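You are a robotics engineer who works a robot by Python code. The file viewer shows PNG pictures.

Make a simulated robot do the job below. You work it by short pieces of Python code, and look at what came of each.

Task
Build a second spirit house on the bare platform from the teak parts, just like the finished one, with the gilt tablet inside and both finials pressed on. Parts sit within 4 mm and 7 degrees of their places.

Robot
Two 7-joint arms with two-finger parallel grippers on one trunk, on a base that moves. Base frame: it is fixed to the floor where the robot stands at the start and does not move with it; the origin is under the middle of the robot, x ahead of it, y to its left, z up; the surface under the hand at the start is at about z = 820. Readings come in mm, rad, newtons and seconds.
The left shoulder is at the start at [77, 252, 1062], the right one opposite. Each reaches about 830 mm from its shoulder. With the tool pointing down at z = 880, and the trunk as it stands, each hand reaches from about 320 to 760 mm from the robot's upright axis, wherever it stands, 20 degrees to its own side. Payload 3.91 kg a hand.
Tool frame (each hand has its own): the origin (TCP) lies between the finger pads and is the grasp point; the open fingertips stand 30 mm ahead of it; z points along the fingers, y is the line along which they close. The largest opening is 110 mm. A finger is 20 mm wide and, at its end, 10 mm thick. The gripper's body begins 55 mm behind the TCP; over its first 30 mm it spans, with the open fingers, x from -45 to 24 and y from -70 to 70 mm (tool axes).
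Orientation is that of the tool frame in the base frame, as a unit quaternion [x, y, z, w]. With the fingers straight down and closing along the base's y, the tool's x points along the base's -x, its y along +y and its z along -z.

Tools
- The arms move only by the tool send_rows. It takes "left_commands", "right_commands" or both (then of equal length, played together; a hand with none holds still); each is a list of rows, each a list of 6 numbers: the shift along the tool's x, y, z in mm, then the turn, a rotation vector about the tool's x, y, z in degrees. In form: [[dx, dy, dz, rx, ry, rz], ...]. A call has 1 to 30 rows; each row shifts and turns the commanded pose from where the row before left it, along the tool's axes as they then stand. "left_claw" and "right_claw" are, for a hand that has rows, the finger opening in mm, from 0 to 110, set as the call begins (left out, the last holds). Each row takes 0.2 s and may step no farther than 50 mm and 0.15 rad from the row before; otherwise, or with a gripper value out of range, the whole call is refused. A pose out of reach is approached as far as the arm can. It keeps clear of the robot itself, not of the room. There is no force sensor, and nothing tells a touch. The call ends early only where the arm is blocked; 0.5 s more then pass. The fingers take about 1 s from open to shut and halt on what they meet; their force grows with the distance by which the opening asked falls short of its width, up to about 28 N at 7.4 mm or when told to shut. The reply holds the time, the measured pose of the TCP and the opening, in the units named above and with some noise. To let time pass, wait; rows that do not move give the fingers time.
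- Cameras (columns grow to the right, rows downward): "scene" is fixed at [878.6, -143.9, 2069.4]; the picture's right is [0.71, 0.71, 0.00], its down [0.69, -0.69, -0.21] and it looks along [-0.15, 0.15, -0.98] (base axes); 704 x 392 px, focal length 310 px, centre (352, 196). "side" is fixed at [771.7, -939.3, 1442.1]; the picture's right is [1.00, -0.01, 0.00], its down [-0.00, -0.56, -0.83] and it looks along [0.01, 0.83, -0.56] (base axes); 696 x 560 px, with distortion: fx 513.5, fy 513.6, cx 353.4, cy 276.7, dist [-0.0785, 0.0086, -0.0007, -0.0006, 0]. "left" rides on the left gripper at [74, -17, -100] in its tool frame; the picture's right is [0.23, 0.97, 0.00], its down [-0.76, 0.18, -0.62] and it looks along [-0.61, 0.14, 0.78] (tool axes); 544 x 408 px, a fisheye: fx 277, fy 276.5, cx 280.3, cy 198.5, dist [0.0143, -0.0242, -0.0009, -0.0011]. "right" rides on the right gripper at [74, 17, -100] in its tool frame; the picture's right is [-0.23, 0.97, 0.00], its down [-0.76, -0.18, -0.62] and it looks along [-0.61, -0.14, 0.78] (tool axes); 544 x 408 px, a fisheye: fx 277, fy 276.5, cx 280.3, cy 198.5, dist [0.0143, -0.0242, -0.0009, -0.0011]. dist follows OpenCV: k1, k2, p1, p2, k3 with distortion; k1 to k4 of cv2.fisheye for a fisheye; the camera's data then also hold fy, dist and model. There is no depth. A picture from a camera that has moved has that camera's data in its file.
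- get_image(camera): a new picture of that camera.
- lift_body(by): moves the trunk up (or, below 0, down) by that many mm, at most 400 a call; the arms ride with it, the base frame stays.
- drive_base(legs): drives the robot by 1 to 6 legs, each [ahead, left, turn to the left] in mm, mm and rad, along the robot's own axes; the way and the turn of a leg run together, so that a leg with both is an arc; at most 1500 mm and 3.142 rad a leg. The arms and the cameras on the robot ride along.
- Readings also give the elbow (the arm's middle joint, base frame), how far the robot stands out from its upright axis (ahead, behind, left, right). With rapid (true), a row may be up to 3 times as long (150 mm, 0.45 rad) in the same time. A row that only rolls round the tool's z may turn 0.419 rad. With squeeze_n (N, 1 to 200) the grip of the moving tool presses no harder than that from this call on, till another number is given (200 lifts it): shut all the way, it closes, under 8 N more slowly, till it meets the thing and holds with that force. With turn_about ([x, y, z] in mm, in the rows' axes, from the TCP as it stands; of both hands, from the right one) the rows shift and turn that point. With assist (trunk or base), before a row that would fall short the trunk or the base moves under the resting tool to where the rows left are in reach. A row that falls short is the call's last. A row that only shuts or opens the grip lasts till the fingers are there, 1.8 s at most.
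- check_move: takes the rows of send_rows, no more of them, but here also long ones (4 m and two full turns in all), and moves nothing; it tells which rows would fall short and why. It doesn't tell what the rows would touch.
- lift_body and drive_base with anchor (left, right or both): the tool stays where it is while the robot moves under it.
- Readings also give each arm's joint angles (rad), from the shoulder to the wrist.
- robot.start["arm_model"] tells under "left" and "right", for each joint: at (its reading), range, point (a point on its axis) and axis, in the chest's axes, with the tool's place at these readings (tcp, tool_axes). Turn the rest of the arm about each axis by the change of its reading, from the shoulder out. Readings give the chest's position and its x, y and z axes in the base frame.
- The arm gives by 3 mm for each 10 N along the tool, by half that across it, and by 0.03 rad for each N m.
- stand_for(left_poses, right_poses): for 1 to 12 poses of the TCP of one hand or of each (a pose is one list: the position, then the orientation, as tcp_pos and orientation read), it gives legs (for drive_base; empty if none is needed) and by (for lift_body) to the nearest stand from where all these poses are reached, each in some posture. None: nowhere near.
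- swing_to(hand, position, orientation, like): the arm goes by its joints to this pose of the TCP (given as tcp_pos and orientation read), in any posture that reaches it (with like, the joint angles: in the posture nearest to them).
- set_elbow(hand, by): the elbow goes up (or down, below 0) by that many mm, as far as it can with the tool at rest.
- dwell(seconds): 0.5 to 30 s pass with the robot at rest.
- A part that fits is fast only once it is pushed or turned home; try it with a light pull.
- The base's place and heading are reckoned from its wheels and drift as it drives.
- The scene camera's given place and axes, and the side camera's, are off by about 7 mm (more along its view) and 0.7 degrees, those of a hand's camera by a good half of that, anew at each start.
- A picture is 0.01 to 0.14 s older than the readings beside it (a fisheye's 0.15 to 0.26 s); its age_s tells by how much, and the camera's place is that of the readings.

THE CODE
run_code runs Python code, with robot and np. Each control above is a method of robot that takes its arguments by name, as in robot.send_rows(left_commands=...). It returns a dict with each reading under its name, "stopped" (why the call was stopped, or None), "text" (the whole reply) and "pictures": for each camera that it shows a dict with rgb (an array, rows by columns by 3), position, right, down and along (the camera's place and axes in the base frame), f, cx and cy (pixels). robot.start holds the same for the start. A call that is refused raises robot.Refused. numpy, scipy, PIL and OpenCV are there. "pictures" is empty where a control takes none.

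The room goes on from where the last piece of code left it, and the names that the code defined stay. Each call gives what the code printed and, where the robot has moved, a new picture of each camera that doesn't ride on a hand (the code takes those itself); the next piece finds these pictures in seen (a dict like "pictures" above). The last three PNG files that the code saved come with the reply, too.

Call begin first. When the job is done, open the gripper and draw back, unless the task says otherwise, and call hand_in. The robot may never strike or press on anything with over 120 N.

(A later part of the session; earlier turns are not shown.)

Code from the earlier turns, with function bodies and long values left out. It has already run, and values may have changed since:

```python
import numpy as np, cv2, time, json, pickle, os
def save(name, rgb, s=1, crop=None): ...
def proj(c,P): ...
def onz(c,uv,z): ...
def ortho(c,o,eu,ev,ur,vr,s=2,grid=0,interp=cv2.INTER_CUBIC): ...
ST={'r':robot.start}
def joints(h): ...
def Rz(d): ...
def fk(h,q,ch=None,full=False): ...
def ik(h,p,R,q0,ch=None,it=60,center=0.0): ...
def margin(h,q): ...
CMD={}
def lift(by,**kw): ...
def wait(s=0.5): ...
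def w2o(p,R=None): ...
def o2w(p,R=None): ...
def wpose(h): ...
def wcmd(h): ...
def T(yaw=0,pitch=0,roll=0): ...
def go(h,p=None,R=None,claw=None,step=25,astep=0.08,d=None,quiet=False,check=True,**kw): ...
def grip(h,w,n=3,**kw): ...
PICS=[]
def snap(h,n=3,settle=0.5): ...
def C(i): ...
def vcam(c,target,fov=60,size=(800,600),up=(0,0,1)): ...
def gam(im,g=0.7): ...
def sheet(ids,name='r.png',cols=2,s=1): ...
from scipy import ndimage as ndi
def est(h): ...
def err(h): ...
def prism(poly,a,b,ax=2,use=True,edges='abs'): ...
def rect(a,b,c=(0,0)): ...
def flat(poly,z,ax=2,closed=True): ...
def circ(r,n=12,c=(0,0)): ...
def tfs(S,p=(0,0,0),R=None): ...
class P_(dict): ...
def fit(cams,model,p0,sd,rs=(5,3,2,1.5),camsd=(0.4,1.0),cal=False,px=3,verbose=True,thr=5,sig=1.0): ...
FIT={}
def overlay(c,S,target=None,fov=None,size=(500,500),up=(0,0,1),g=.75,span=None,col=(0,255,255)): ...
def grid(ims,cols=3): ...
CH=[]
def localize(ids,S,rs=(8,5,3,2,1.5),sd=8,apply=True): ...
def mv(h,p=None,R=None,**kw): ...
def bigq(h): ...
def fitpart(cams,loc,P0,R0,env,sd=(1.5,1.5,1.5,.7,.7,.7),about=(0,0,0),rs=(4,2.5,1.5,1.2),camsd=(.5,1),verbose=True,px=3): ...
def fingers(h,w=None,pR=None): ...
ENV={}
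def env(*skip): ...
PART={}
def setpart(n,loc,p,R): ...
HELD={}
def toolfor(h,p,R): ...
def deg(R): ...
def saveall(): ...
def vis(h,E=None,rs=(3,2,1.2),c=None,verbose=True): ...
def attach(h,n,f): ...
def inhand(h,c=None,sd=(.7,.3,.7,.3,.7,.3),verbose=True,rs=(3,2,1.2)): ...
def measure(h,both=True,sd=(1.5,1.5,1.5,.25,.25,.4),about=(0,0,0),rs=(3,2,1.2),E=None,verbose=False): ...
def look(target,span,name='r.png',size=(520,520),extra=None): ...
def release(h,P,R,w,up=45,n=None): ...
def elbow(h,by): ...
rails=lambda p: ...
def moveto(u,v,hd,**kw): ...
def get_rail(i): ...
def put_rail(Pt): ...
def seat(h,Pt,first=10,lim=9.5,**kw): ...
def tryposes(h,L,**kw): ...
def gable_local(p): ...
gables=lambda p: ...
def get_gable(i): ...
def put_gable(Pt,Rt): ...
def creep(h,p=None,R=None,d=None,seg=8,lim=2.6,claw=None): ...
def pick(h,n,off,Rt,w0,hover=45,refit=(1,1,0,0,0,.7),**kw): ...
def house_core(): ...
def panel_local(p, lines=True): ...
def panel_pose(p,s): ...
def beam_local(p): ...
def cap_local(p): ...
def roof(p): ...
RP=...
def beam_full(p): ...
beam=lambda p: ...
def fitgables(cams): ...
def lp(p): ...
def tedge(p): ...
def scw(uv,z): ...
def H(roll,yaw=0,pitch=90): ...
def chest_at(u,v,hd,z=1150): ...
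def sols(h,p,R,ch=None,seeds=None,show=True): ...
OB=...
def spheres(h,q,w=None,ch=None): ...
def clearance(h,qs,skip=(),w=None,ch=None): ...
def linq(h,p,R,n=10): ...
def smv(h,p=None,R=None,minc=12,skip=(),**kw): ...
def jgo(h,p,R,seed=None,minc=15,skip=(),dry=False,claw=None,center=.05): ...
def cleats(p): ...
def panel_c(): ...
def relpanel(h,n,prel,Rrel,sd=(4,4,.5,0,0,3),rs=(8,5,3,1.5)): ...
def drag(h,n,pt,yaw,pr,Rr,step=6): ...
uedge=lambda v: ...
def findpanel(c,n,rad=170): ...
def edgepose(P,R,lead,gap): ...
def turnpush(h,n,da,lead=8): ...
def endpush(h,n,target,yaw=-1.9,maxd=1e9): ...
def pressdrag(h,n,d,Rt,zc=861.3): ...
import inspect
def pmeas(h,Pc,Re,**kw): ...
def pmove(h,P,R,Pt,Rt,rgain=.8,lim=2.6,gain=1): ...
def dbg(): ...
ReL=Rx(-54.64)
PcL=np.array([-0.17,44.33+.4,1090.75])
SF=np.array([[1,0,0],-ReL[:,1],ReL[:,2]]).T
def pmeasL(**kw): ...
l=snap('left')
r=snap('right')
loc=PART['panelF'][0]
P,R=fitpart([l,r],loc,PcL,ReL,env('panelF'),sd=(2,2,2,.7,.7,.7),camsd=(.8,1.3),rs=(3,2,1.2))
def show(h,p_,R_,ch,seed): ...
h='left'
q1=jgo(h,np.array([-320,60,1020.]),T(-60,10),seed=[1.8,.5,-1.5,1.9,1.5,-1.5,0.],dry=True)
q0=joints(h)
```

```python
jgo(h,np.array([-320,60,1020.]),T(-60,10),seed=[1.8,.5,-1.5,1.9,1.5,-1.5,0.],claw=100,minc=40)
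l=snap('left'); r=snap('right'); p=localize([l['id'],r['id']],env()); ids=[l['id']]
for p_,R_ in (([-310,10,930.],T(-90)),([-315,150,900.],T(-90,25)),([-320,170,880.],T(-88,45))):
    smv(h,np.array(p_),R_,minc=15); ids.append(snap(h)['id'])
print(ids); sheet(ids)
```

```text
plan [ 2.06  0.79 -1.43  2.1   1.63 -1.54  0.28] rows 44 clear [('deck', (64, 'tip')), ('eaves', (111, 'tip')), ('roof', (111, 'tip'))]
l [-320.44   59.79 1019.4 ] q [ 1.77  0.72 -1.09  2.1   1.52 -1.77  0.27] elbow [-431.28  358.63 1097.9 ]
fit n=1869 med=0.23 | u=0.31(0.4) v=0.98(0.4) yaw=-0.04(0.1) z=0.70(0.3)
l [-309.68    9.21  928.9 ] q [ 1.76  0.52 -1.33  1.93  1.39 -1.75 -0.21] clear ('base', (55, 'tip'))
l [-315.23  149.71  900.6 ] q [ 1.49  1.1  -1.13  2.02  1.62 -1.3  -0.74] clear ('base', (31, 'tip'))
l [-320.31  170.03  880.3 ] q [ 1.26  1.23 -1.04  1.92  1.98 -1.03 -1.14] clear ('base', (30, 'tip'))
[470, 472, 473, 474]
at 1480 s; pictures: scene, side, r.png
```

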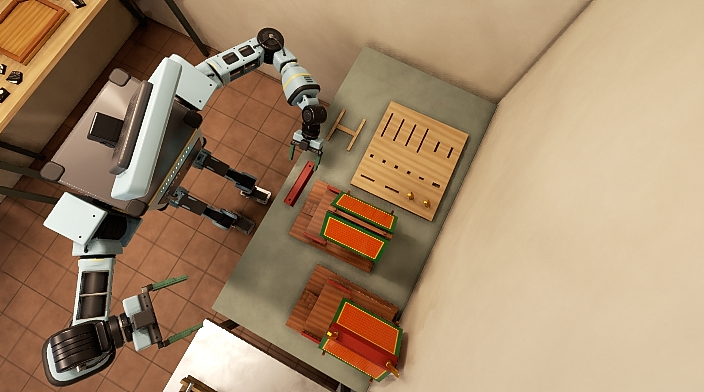

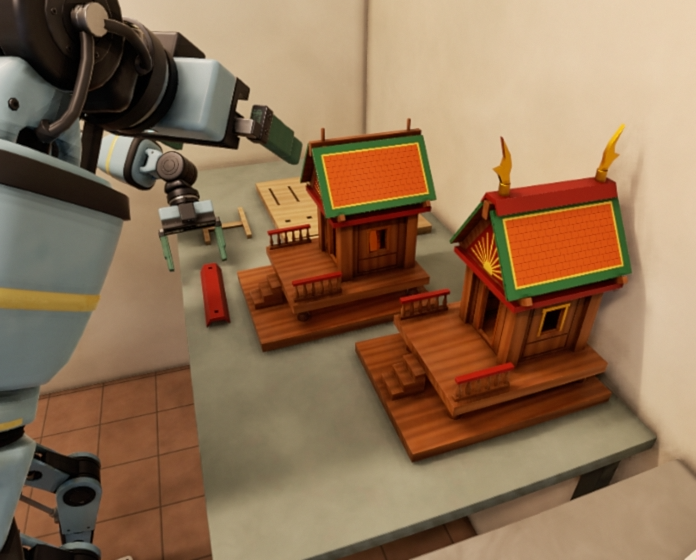

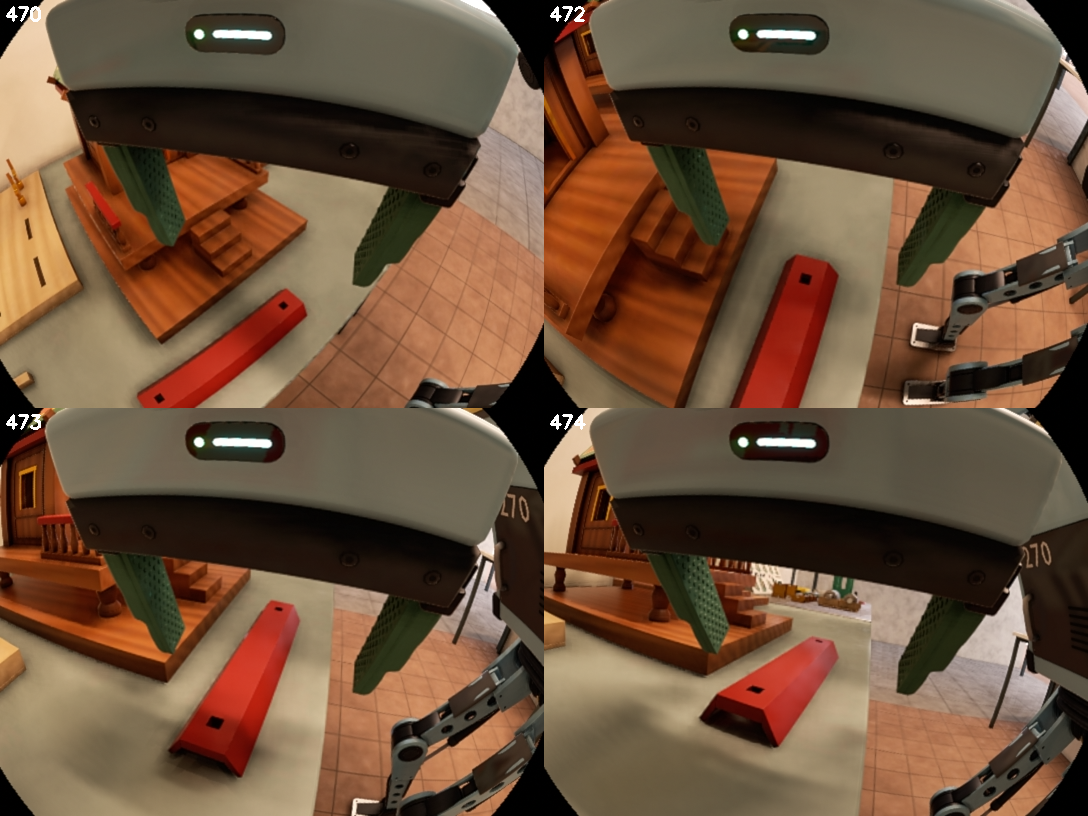

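```python
def cap_full(p):
    return cap_local(p)+[flat(rect(p.hs,p.hs,(s*p.hu,0)),p.cT) for s in(-1,1)]
def capm(p): return tfs(cap_full(p),[p.u,p.v,p.z],Rz(p.yaw))
a=onz(C(473),[544-1-216,408-1-(722-408)],839); b_=onz(C(473),[544-1-279,408-1-(609-408)],839); print(a,b_,np.linalg.norm(a-b_))
CP=P_({k:RP[k] for k in('cL','c1','cT','c2','cz2','c3','cz3','c4')}); CP.update(hs=7,hu=81,u=(a[0]+b_[0])/2,v=(a[1]+b_[1])/2,z=831.4,yaw=np.degrees(np.arctan2(*(a-b_)[1::-1])))
cams=[C(i) for i in ids]; E=env()
CP=fit(cams,lambda p:capm(p)+E,CP,dict(u=3,v=3,yaw=2),rs=(6,4,2),camsd=(.8,1.3))
CP=fit(cams,lambda p:capm(p)+E,CP,dict(u=1,v=1,yaw=1,z=1,cL=2,c1=1,c2=1,cz2=1.5,c3=1.5,cz3=1,c4=1.5,cT=1,hs=1,hu=.5),rs=(3,2,1.5,1.2),camsd=(.8,1.3),px=2)
Pk=np.array([CP.u,CP.v,CP.z]); Rk=Rz(CP.yaw); e=Pk+Rk@[CP.cL/2,0,0]
c=FIT['cams'][3]
save('r.png',grid([overlay(FIT['cams'][3],FIT['S'],e,span=70,size=(600,450)),overlay(FIT['cams'][2],FIT['S'],e,span=90,size=(600,450)),gam(vcam(c,e,28,(600,450))['rgb'],.6),overlay(FIT['cams'][1],FIT['S'],Pk-Rk@[70,0,0],span=110,size=(600,450))],2))
```

```text
[-296.11  160.22  839.  ] [-306.53   -1.53  839.  ] 162.08369230714374
fit n=3005 med=0.31 | u=-300.82(0.1) v=78.08(0.2) yaw=86.63(0.0)
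fit n=4463 med=0.17 | u=-300.99(0.1) v=80.73(0.2) yaw=86.59(0.0) z=832.55(0.3) cL=198.83(0.3) c1=12.95(0.0) c2=22.94(0.1) cz2=-9.96(0.2) c3=19.47(0.7) cz3=-10.93(0.8) c4=12.34(0.5) cT=7.71(0.2) hs=8.00(0.2) hu=80.72(0.2)
at 1480 s; pictures: r.png
```

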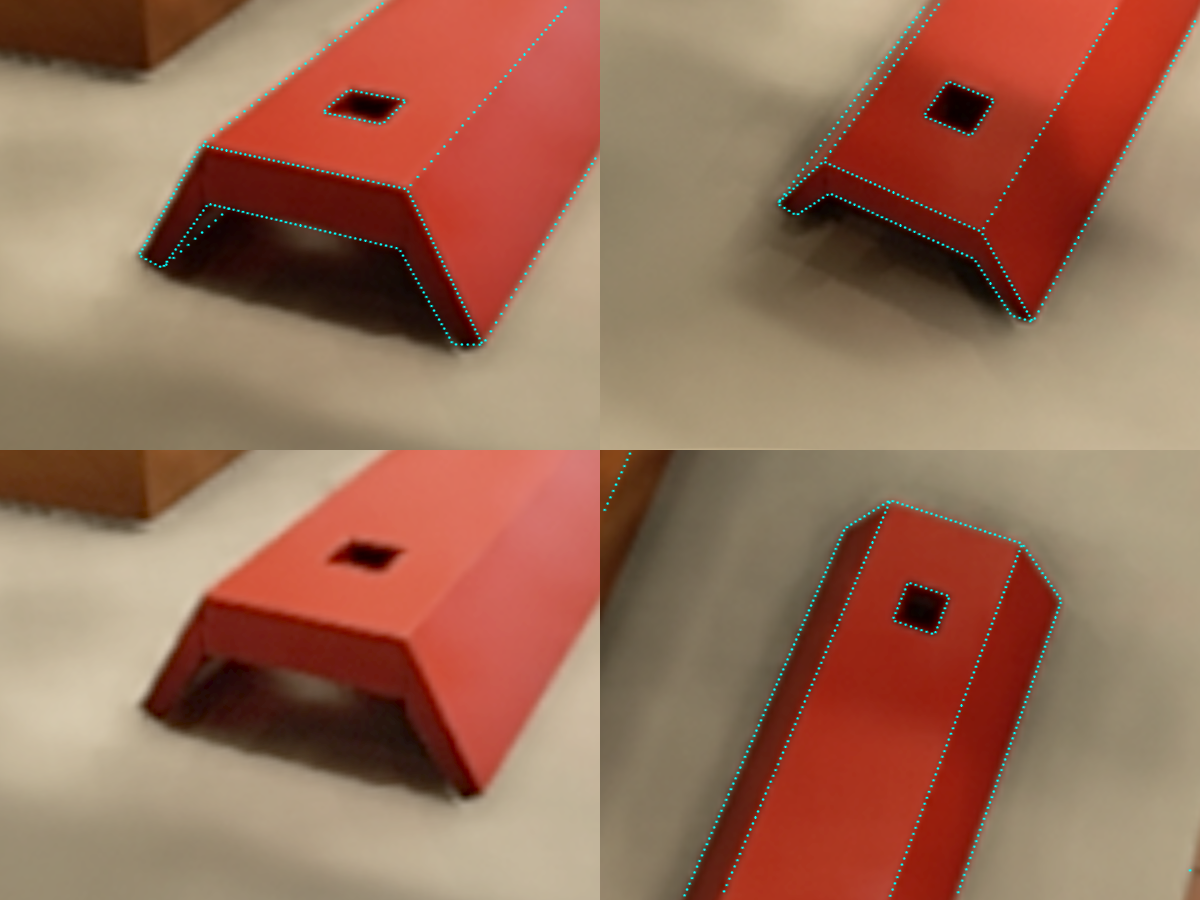

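```python
s0=robot.start['pictures']['scene']['rgb']; s1=seen['scene']['rgb'] if 'scene' in seen else robot.get_image(camera='scene')['pictures']['scene']['rgb']
save('c.png',np.hstack([s0[80:240,250:410],s1[80:240,250:410]]),4)
setpart('cap',cap_full(CP),Pk,Rk); OB['cap']=([-332,-22,800],[-270,183,841])
Rt=Rk@T(180); off=np.array([0,0,850.7-Pk[2]])
smv(h,Pk+off+[0,20,70],Rt,claw=64,minc=10); f=vis(h)
creep(h,Pk+off+[0,0,25],Rt,seg=15,lim=3.2); f=vis(h)
creep(h,Pk+off+[0,0,5],Rt,lim=3); f=vis(h)
print(Rk.T@(f['tp']-Pk),deg(f['tR']@Rt.T),'tips z',[(f['tp']+f['tR']@[x,y,30])[2].round(2) for x in(-10,10) for y in(-32,32)])
save('r.png',overlay(f,env()+[s for s in fingers(h,pR=(f['tp'],f['tR']))[:2]],Pk,span=200,size=(800,600)))
```

```text
l [-302.55   99.62  921.3 ] q [ 1.73  0.78 -1.3   1.99  1.4  -1.71 -0.44] clear ('cap', (16, 'tip'))
vis 475 n 656 med 0.15 dp [ 0.22  0.17 -0.46  0.13  0.91  0.11] vs cmd [-0.3   0.01 -0.65] [-0.05  0.01  0.33]
vis 476 n 464 med 0.15 dp [ 0.03  0.49 -0.36  0.59  1.6   1.26] vs cmd [ 0.16 -0.41  1.01] [-0.08 -0.    0.  ]
vis 477 n 421 med 0.21 dp [-0.33  0.22 -0.12  0.61  1.54  0.47] vs cmd [ 0.19 -0.06 -0.44] [-0.05  0.03  0.01]
[-0.05 -0.19 22.71] [-0.05  0.03  0.01] tips z [np.float64(825.28), np.float64(825.26), np.float64(825.27), np.float64(825.24)]
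at 1493 s; pictures: scene, side, c.png, r.png
```

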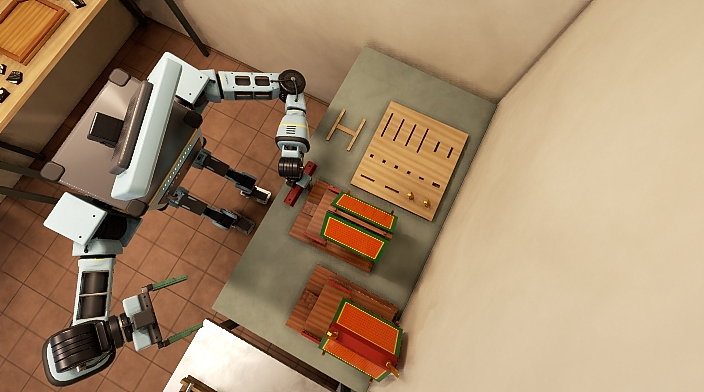

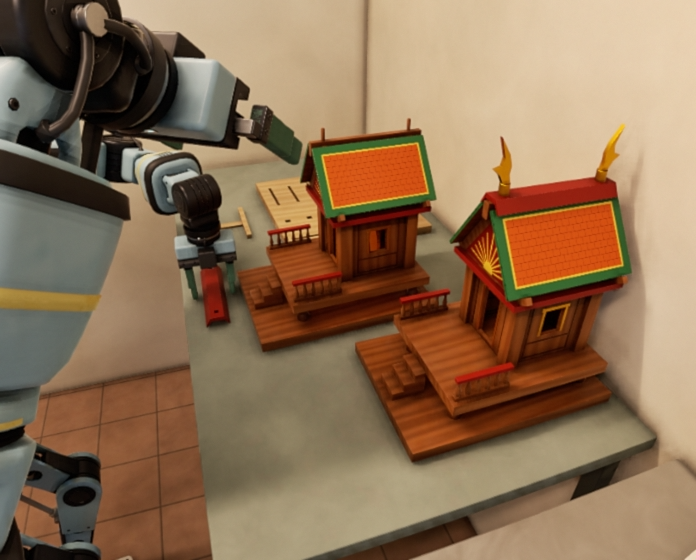

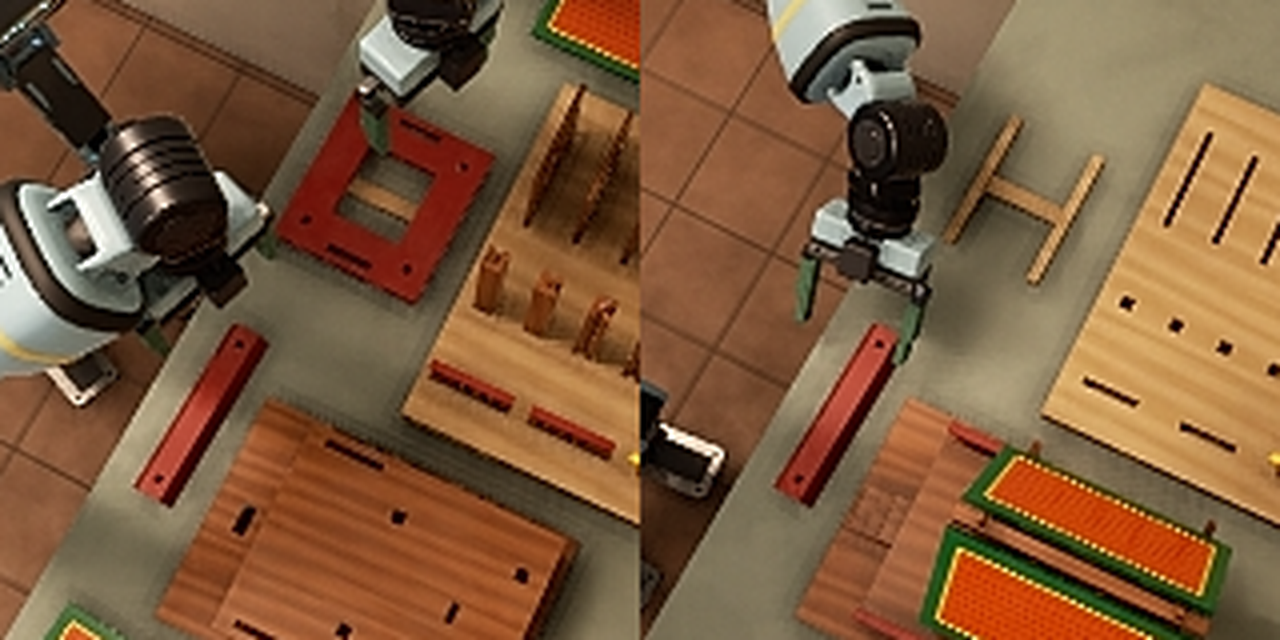

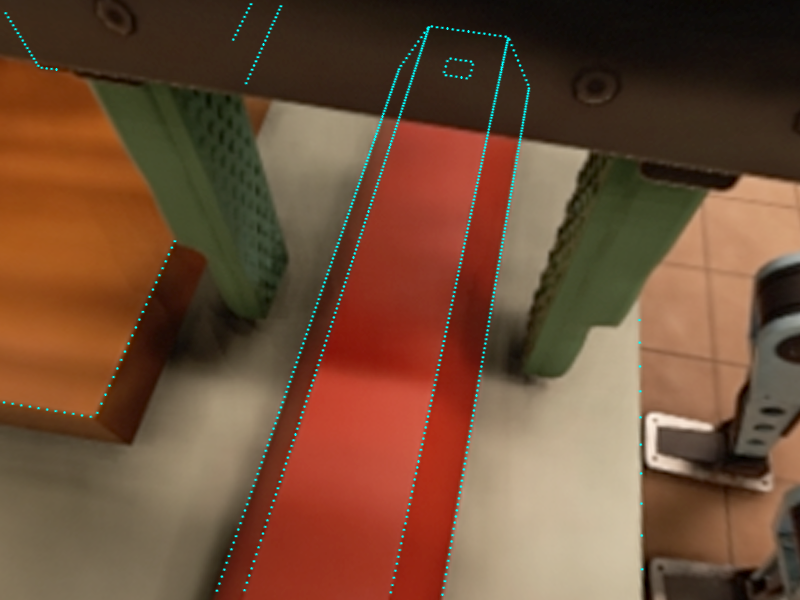

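```python
for dz in (2.5,1.2,1.0,0.8,0.8):
    go(h,d=[0,0,-dz],step=2,quiet=True,check=False); wait(.5)
    print('cmd %.2f est %.2f tcp %.2f fk %.2f'%(wcmd(h)[0][2],est(h)[0][2],wpose(h)[0][2],o2w(fk(h,joints(h))[0])[2]))
c=snap(h); fit([c],lambda p:env(),P_(),{},rs=(3,2,1.2),camsd=(1,1.5)); f=FIT['cams'][0]; print(f['tp'],Rk.T@(f['tp']-Pk))
save('r.png',gam(vcam(c,Pk,40,(900,600))['rgb']))
```

```text
cmd 852.76 est 852.69 tcp 853.70 fk 852.08
cmd 851.56 est 851.65 tcp 852.30 fk 851.26
cmd 850.56 est 850.75 tcp 851.20 fk 850.48
cmd 849.76 est 849.60 tcp 850.00 fk 849.36
cmd 848.96 est 849.68 tcp 850.10 fk 849.42
fit n=406 med=0.22 | 
[-300.73   80.82  849.63] [ 0.1  -0.25 17.08]
at 1499 s; pictures: scene, side, r.png
```

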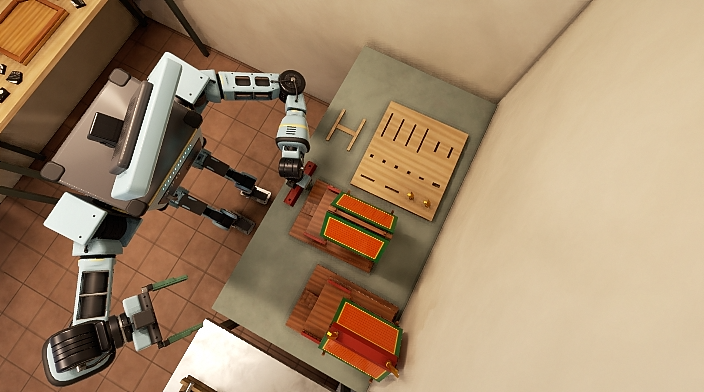

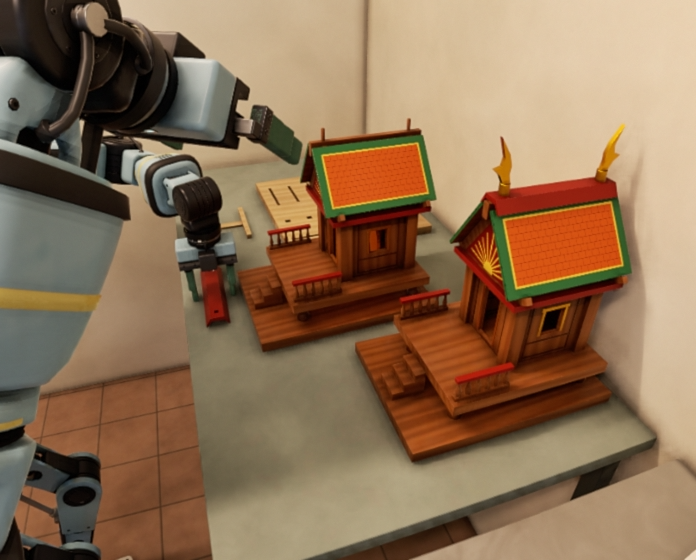

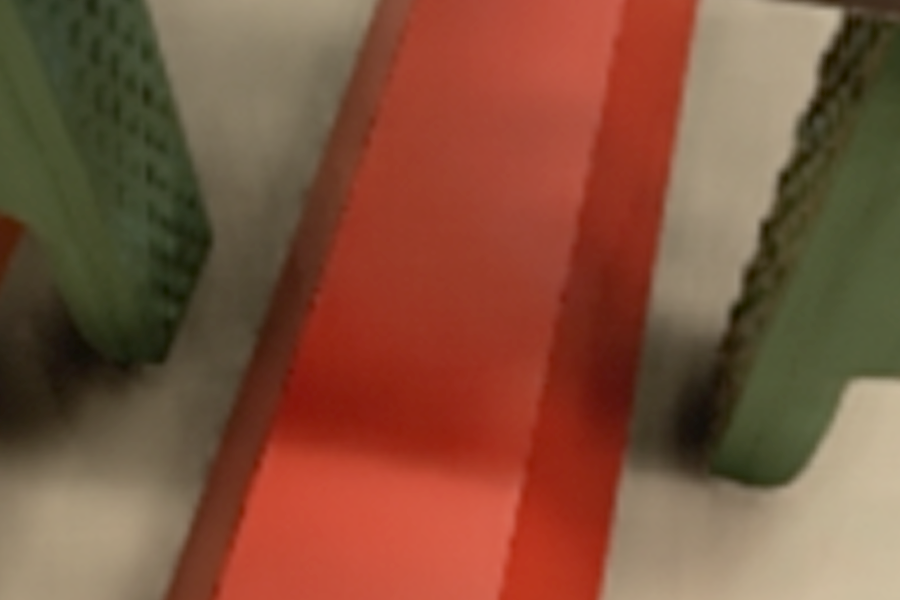

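```python
go(h,d=[0,0,.7],step=2,quiet=True,check=False)
w=grip(h,0,3,squeeze_n=18); print('width',w,*err(h))
c=snap(h); E=env('cap'); 
P,R=fitpart([c],PART['cap'][0],Pk,Rk,E,sd=(.7,1,.5,.5,.3,.5),camsd=(.8,1.3),rs=(3,2,1.2)); f=FIT['cams'][0]
setpart('cap',PART['cap'][0],P,R); attach(h,'cap',f); print(HELD[h][1],deg(HELD[h][2]@T(180)))
go(h,d=[0,0,10],step=3,quiet=True)
p2,R2,t=inhand(h,sd=(1,1,1.5,1.5,1.5,1)); print(p2,deg(R2@HELD[h][2].T),ST['r']['left_opening'])
c=snap(h); save('r.png',overlay(c,tfs(PART['cap'][0],c['tp']+c['tR']@p2,c['tR']@R2),Pk+[0,30,10],span=220,size=(800,600)))
```

```text
width 45.2 [ 0.3  -0.02 -0.02] [-0.05 -0.04 -0.01]
fit n=361 med=0.23 | x=0.16(0.1) y=0.32(0.3) z=-0.08(0.3) rx=0.03(0.3) ry=0.00(0.2) rz=-0.00(0.1)
[ 0.12  0.06 17.22] [-0.01  0.07  0.01]
fit n=251 med=0.23 | x=-0.04(0.2) y=0.01(0.1) z=0.06(0.4) rx=-0.08(0.2) ry=0.32(0.5) rz=-0.04(0.1)
[ 0.18  0.09 17.28] [-0.08  0.32 -0.04] 45.2
at 1504 s; pictures: scene, side, r.png
```

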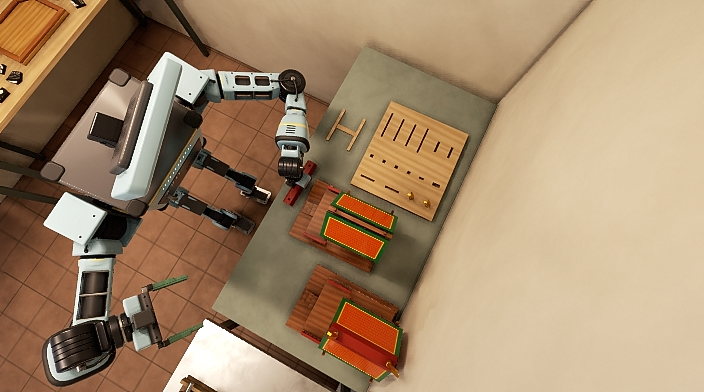

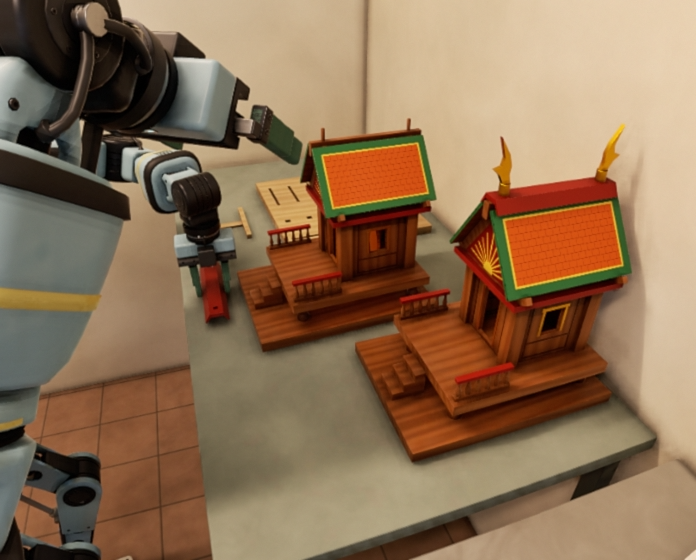

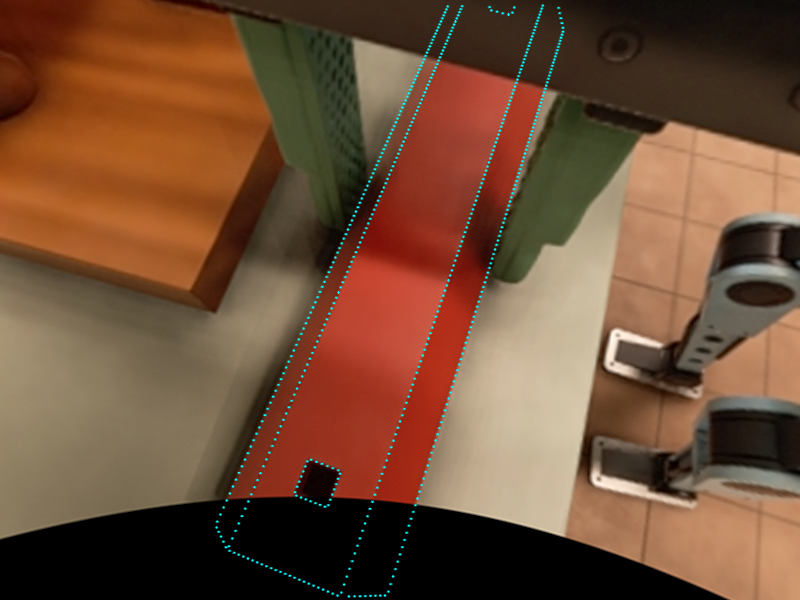

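```python
OB.pop('cap',None)
smv(h,np.array([-305,80,1000.]),Rt,step=12,minc=-5)
for tg in ([-250,60,1222.],):
    qs=linq(h,np.array(tg),T(0),8)
    for x in qs: print(x,margin(h,x).min().round(2))
    print(clearance(h,qs))
ch=chest_at(-540,-90,0); print(clearance('right',[joints('right')],ch=ch))
```

```text
l [-305.05   79.73 1000.  ] q [ 1.92  0.72 -1.28  1.99  1.58 -1.8  -0.37] clear ('base', (19, 'tip'))
[ 1.97  0.69 -1.25  1.94  1.63 -1.85 -0.17] 0.16
[ 2.02  0.66 -1.23  1.89  1.67 -1.89  0.02] 0.12
[ 2.08  0.63 -1.22  1.82  1.71 -1.92  0.21] 0.08
[ 2.13  0.6  -1.21  1.75  1.74 -1.96  0.39] 0.05
[ 2.19  0.56 -1.21  1.68  1.77 -1.99  0.57] 0.01
[ 2.28  0.54 -1.26  1.59  1.82 -1.99  0.74] 0.01
[ 2.37  0.5  -1.32  1.5   1.86 -2.    0.89] 0.01
[ 2.47  0.47 -1.39  1.39  1.91 -2.    1.04] 0.01
[('ridge', (51, 'held')), ('roof', (62, 'held')), ('eaves', (79, 'held'))]
[('t2stuff', (90, 'elbow')), ('mfin', (99, 'tip')), ('mroof', (137, 'tip'))]
at 1507 s; pictures: scene, side
```

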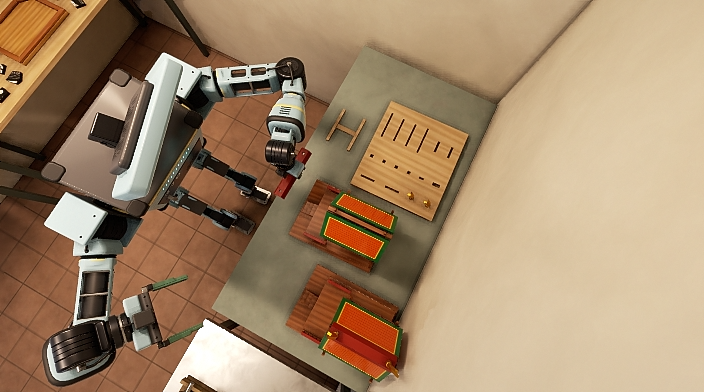

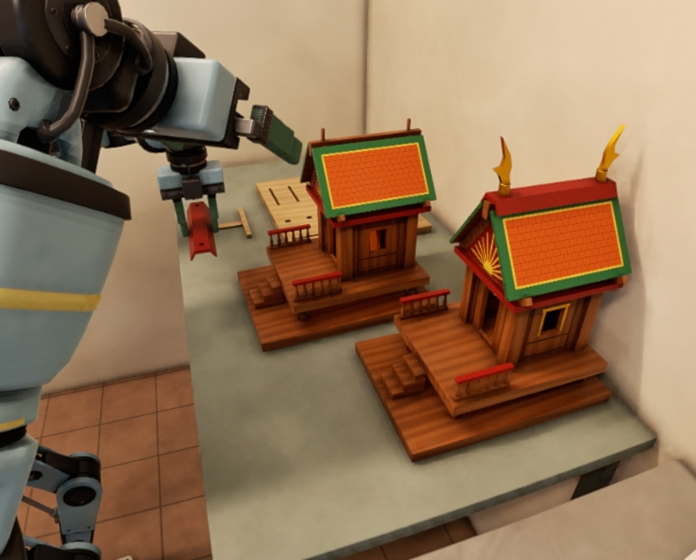

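```python
lift(85)
for k in('left','right'): CMD[k]=w2o(*est(k))
print(wpose(h)[0],wpose('right')[0],ST['r']['left_opening']); bigq(h); bigq('right')
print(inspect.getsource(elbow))
elbow(h,45); bigq(h)
qs=linq(h,np.array([-250,50,1222.]),T(0),8)
for x in qs: print(x,margin(h,x).min().round(2))
print(clearance(h,qs))
```

```text
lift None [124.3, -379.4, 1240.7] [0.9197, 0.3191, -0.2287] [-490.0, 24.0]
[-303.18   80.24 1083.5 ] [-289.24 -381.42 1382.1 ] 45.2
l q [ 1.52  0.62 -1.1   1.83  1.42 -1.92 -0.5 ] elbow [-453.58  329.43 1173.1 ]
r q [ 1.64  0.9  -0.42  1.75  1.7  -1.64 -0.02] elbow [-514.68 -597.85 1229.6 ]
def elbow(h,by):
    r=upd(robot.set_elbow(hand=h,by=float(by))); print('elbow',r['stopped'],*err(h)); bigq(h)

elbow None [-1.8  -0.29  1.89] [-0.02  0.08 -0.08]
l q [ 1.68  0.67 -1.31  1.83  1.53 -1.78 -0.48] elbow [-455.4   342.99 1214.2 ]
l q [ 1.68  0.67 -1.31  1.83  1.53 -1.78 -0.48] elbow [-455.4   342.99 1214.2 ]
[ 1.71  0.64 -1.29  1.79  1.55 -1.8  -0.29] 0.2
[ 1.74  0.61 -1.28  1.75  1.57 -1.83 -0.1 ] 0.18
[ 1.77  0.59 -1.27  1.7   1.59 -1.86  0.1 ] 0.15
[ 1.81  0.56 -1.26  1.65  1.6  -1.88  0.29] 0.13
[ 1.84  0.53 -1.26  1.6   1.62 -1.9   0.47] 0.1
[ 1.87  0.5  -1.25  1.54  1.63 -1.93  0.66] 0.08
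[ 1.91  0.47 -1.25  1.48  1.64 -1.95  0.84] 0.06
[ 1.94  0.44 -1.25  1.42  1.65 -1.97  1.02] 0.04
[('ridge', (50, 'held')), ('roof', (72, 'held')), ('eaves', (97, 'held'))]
at 1509 s; pictures: scene, side
```

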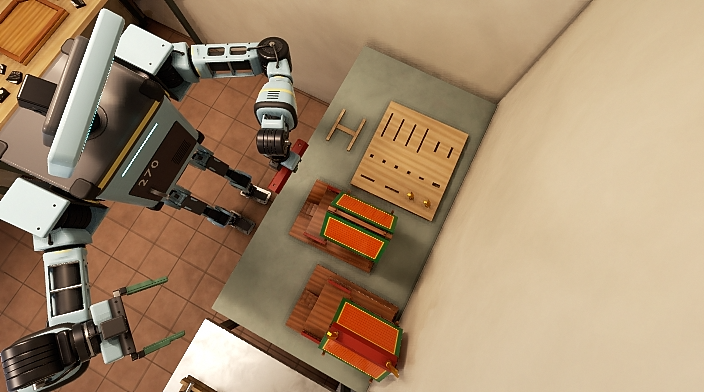

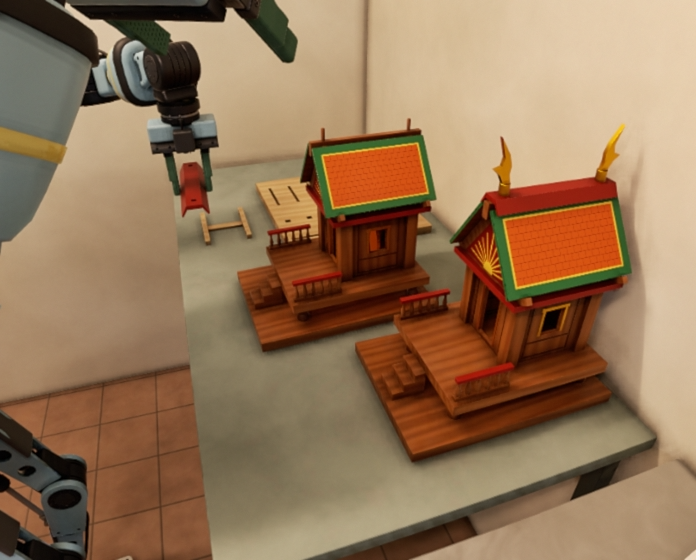

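```python
elbow(h,40); CMD[h]=w2o(*est(h))
smv(h,np.array([-240,40,1222.]),T(0),step=14,minc=25); bigq(h)
p2,R2,t=inhand(h,sd=(1,1,1.5,1.5,1.5,1)); print(p2,deg(R2@HELD[h][2].T),ST['r']['left_opening'])
print(clearance('right',[joints('right')],ch=chest_at(-540,-90,0,z=1241)),clearance(h,[joints(h)],ch=chest_at(-540,-90,0,z=1241)))
```

```text
elbow None [-2.39 -0.23  1.59] [-0.01  0.15  0.1 ]
l q [ 1.86  0.69 -1.54  1.83  1.64 -1.62 -0.48] elbow [-458.2   346.19 1257.7 ]
l [-241.37   39.78 1223.1 ] q [ 2.11  0.42 -1.53  1.34  1.82 -1.8   0.96] clear ('ridge', (41, 'held'))
l q [ 2.11  0.42 -1.53  1.34  1.82 -1.8   0.96] elbow [-431.7   270.19 1338.3 ]
fit n=247 med=0.22 | x=0.15(0.2) y=0.07(0.1) z=-0.10(0.5) rx=0.23(0.2) ry=-0.20(0.5) rz=0.07(0.1)
[ 0.21  0.05 17.12] [ 0.23 -0.2   0.07] 45.2
[('mfin', (157, 'tip')), ('t2stuff', (164, 'elbow')), ('mroof', (217, 'tip'))] [('ridge', (23, 'tip')), ('roof', (80, 'tip')), ('eaves', (120, 'tip'))]
at 1516 s; pictures: scene, side
```

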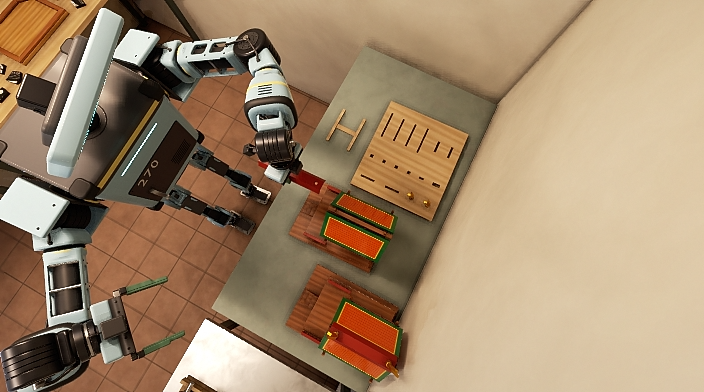

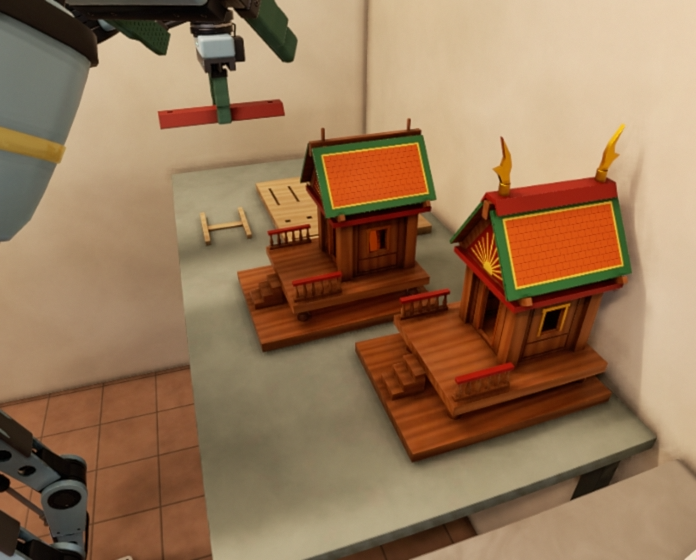

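```python
moveto(-545,-90,0)
print(wpose('left')[0],wpose('right')[0]); bigq('right')
for p_,R_ in (([-60,-160,1230.],T(75,45)),([-70,-150,1220.],T(70,50)),([-40,-150,1230.],T(80,45))):
    qs=linq('right',np.array(p_),R_,6); print(qs[-1],min(margin('right',x).min() for x in qs).round(2),clearance('right',qs))
```

```text
drive None [316.9, -309.6, 0.335] chest [320.2, -310.5, 1242.5]
base [-546.66  -88.99   -0.07]
[ -28.52   39.85 1222.6 ] [ -80.65 -380.81 1385.1 ]
r q [ 1.64  0.9  -0.42  1.75  1.7  -1.64 -0.02] elbow [-305.63 -599.52 1231.7 ]
[ 1.49  0.5  -0.73  1.77  1.55 -1.51 -0.17] 0.4 [('mfin', (63, 'tip')), ('mroof', (93, 'tip')), ('ridge', (102, 'tip'))]
[ 1.41  0.53 -0.73  1.9   1.46 -1.4  -0.04] 0.42 [('mfin', (65, 'tip')), ('ridge', (85, 'tip')), ('mroof', (94, 'tip'))]
[ 1.51  0.44 -0.74  1.63  1.58 -1.53 -0.31] 0.4 [('mfin', (59, 'tip')), ('mroof', (94, 'tip')), ('ridge', (97, 'tip'))]
at 1518 s; pictures: scene, side
```

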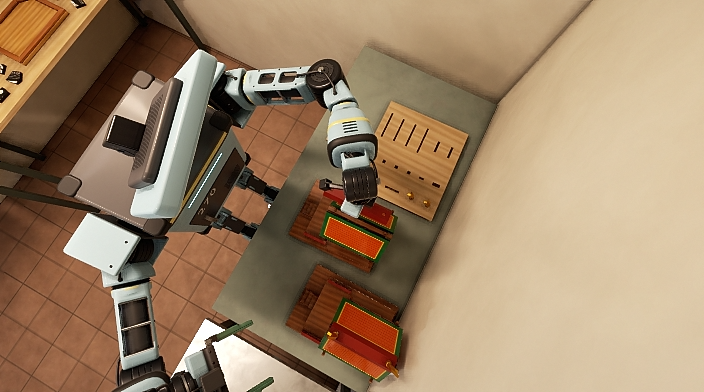

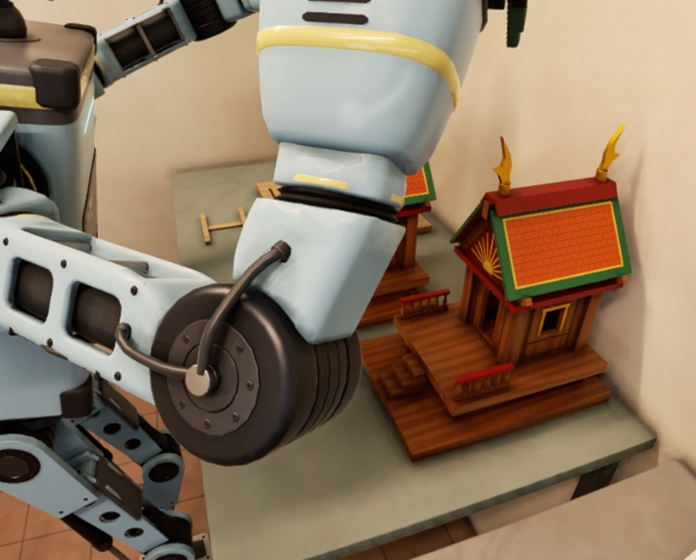

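```python
smv('right',np.array([-90,-190,1330.]),T(68,48),minc=50)
smv('right',np.array([-60,-140,1225.]),T(75,45),minc=50)
l=snap('left'); r=snap('right'); p=localize([l['id'],r['id']],env()); print(l['id'],r['id'])
save('c.png',np.hstack([l['rgb'],r['rgb']]))
ims=[]
for c in FIT['cams']:
    for s in(-1,1): ims.append(overlay(c,FIT['S'],np.array([81.*s,0,1158]),span=70,size=(350,350)))
save('r.png',grid(ims,4))
```

```text
r [ -89.95 -191.01 1329.7 ] q [ 1.66  0.55 -0.64  1.82  1.62 -1.59  0.05] clear ('mfin', (108, 'tip'))
r [ -60.15 -138.82 1223.7 ] q [ 1.49  0.46 -0.76  1.77  1.51 -1.49 -0.14] clear ('ridge', (82, 'tip'))
fit n=2318 med=0.23 | u=0.58(0.3) v=-0.71(0.3) yaw=0.03(0.0) z=0.14(0.3)
483 484
at 1523 s; pictures: scene, side, c.png, r.png
```

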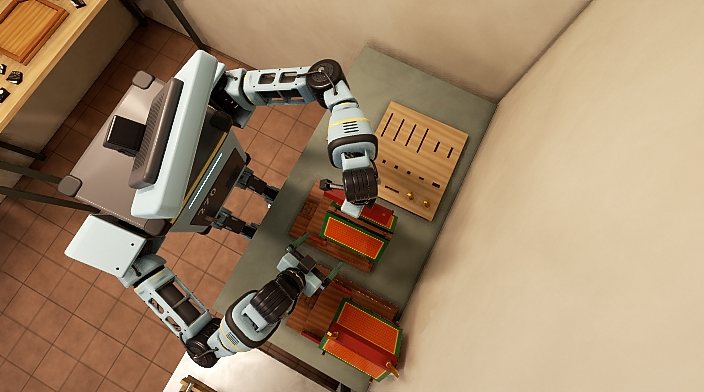

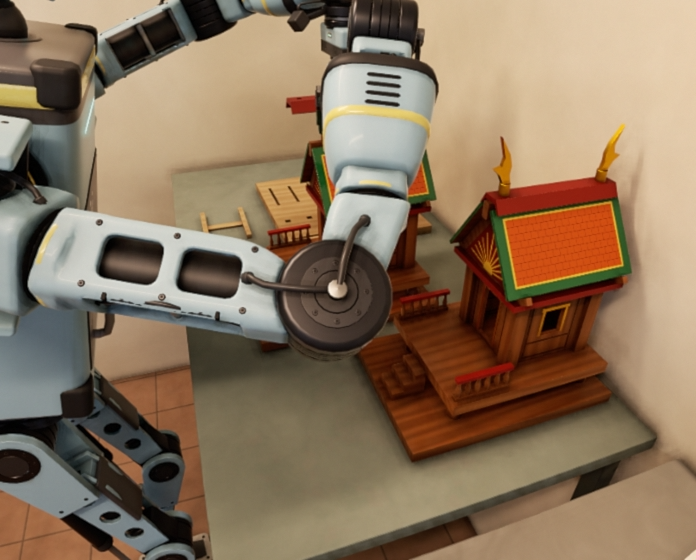

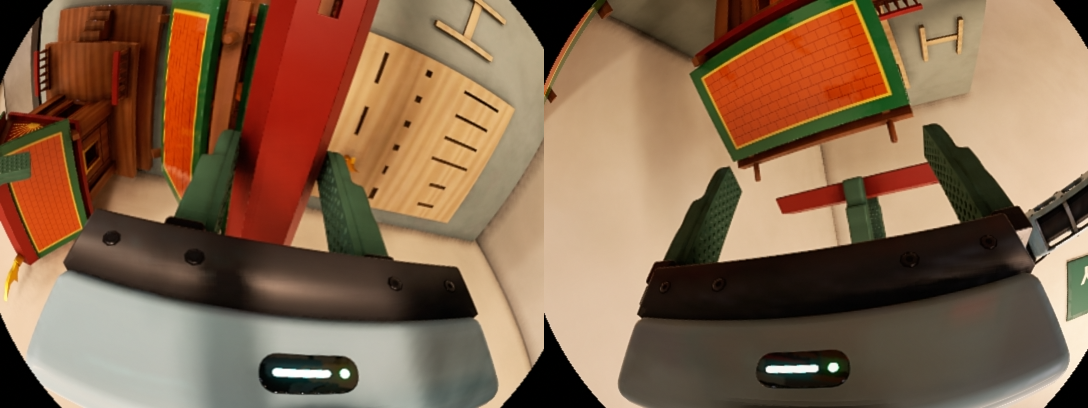

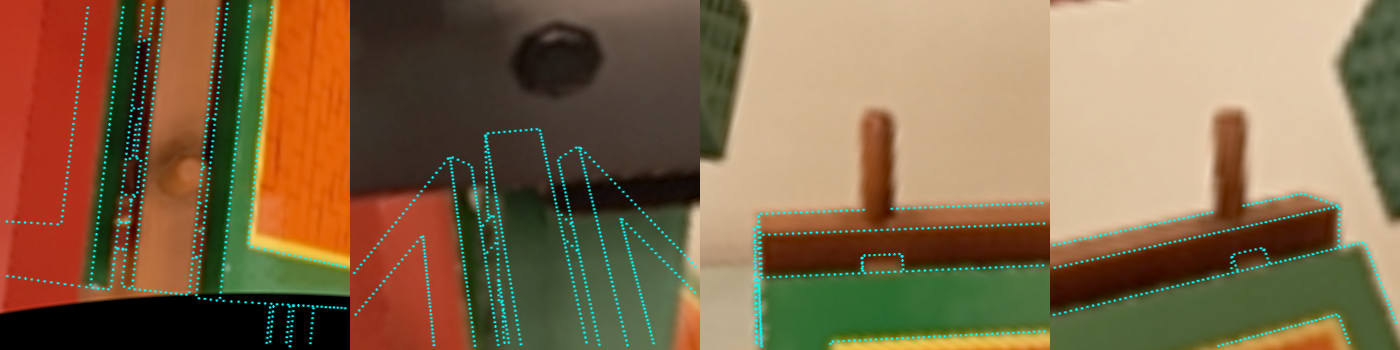

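```python
def facing(c,P):
    d=np.asarray(P,float)-c['position']; d[2]=0; d/=np.linalg.norm(d); return np.array([d[1],-d[0],0.]),d
def sil(c,P,z0,z1,half=9,s=8,ch=2):
    e,d=facing(c,P); im=ortho(c,[P[0],P[1],0],e,[0,0,1],(-half,half),(z0,z1),s).astype(float)
    pr=im.mean(0); g=np.linalg.norm(np.gradient(ndi.gaussian_filter1d(pr,2,axis=0),axis=0),axis=1); x=np.arange(len(g))/s-half
    def pk(m):
        i=np.argmax(g*m); a,b,c_=g[i-1],g[i],g[min(i+1,len(g)-1)]; return x[i]+(a-c_)/(2*(a-2*b+c_))/s
    return pk(x<-.8),pk(x>.8),e,im
ims=[];OBS={-1:[],1:[]}
for i,skip in ((410,('panelN','panelF')),(427,('panelN','panelF')),(409,('panelN','panelF')),(457,('panelF',)),(484,()),(456,('panelF',)),(432,('panelF',))):
    c=C(i); fit([c],lambda p:env(*skip,'cap'),P_(),{},rs=(3,2,1.2),camsd=(1,1.5),verbose=False); f=FIT['cams'][0]; m=FIT['med']
    for s in(-1,1):
        P=np.array([81.*s,0,1160]); uv=proj(f,P)
        ok=0<uv[0]<544 and 0<uv[1]<408 and f['mask'][int(uv[1]),int(uv[0])]>0
        if not ok: continue
        a,b,e,im=sil(f,P,1157,1165); print(i,PICS[i]['cam'],s,'med %.2f'%m,'centre %.2f width %.2f'%((a+b)/2,b-a),e[:2],'dist %.0f'%np.linalg.norm(P-f['position']))
        OBS[s].append((e[:2],(a+b)/2)); im=ortho(f,[P[0],0,0],e,[0,0,1],(-10,10),(1145,1176),8,grid=5); cv2.putText(im,'%d %d'%(i,s),(5,240),0,.5,(255,255,0),1); ims.append(im)
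for s in(-1,1):
    A=np.array([o[0] for o in OBS[s]]); y=np.array([o[1] for o in OBS[s]]); x=np.linalg.lstsq(A,y,rcond=None)[0]; print(s,x+[81*s,0],A@x-y)
save('r.png',grid(ims,6),1.3)
```

```text
410 left 1 med 0.21 centre 0.68 width 7.38 [-0.86 -0.52] dist 367
427 left -1 med 0.20 centre 0.73 width 6.22 [-0.96 -0.27] dist 315
427 left 1 med 0.20 centre -0.07 width 6.33 [-0.77 -0.63] dist 392
409 right 1 med 0.19 centre -0.13 width 6.33 [ 0.52 -0.85] dist 357
457 left 1 med 0.24 centre -0.18 width 6.30 [-0.47 -0.88] dist 342
484 right -1 med 0.17 centre -0.35 width 6.48 [ 0.99 -0.11] dist 274
484 right 1 med 0.17 centre -0.13 width 6.28 [ 0.8 -0.6] dist 333
456 right -1 med 0.18 centre -0.45 width 6.53 [ 0.89 -0.45] dist 314
456 right 1 med 0.18 centre -0.32 width 6.73 [ 0.65 -0.76] dist 406
432 left -1 med 0.19 centre 0.75 width 6.19 [-0.96 -0.28] dist 315
432 left 1 med 0.19 centre 0.01 width 6.45 [-0.77 -0.63] dist 392
-1 [-81.6   -0.44] [-0.04 -0.19  0.11 -0.06]
1 [80.75  0.11] [-0.52  0.2  -0.09  0.2  -0.14  0.07  0.12]
at 1523 s; pictures: r.png
```

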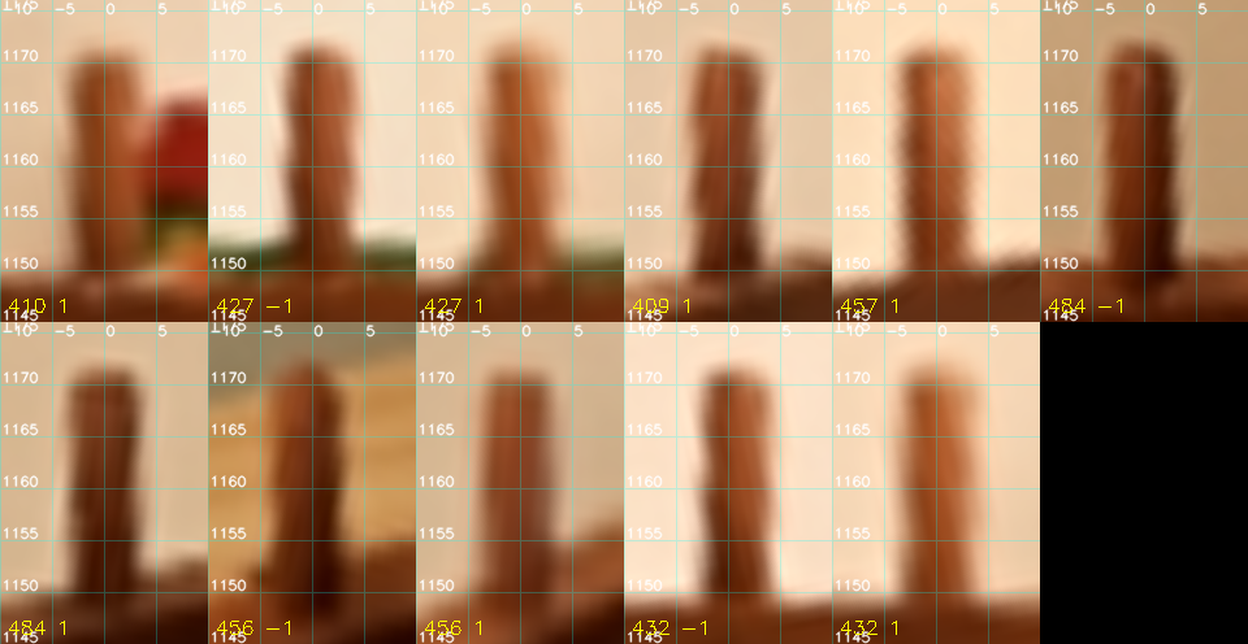

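```python
PEG={-1:np.array([-81.5,-.3]),1:np.array([80.7,.15])}
ENV['pegs']=[prism(circ(3,8,PEG[s]),1148.8,1171.2,use=False) for s in(-1,1)]
Pt=np.array([-.4,-.07,1148.8]); Rt=Rz(180.16)
smv('right',np.array([-45,-120,1222.]),T(78,45),minc=40)
mv(h,*toolfor(h,Pt+[0,0,50],Rt),step=10)
creep(h,*toolfor(h,Pt+[0,0,30],Rt),lim=3)
P,R=measure(h,sd=(1.5,1.5,1.5,.5,.5,.5),verbose=True); print(P-Pt,deg(R@Rt.T)); dbg()
look([0,0,1165],280,size=(650,650))
```

```text
r [ -46.14 -121.63 1221.1 ] q [ 1.5   0.4  -0.78  1.67  1.51 -1.49 -0.23] clear ('ridge', (65, 'tip'))
fit n=2326 med=0.24 | x=-0.44(0.3) y=-0.13(0.1) z=-0.16(0.1) rx=-0.24(0.2) ry=-0.02(0.1) rz=-0.10(0.1)
[-0.4   0.12 28.75] [-0.08  0.07 -0.12]
  tool(vis) [  -0.62   -0.01 1194.19] tool(est) [  -0.27    0.21 1195.11] cmd [  -0.3    -0.13 1196.02] rel [ 0.18 -0.01 16.64] sd [0.26 0.15 0.14 0.19 0.12 0.07]
at 1530 s; pictures: scene, side, r.png
```

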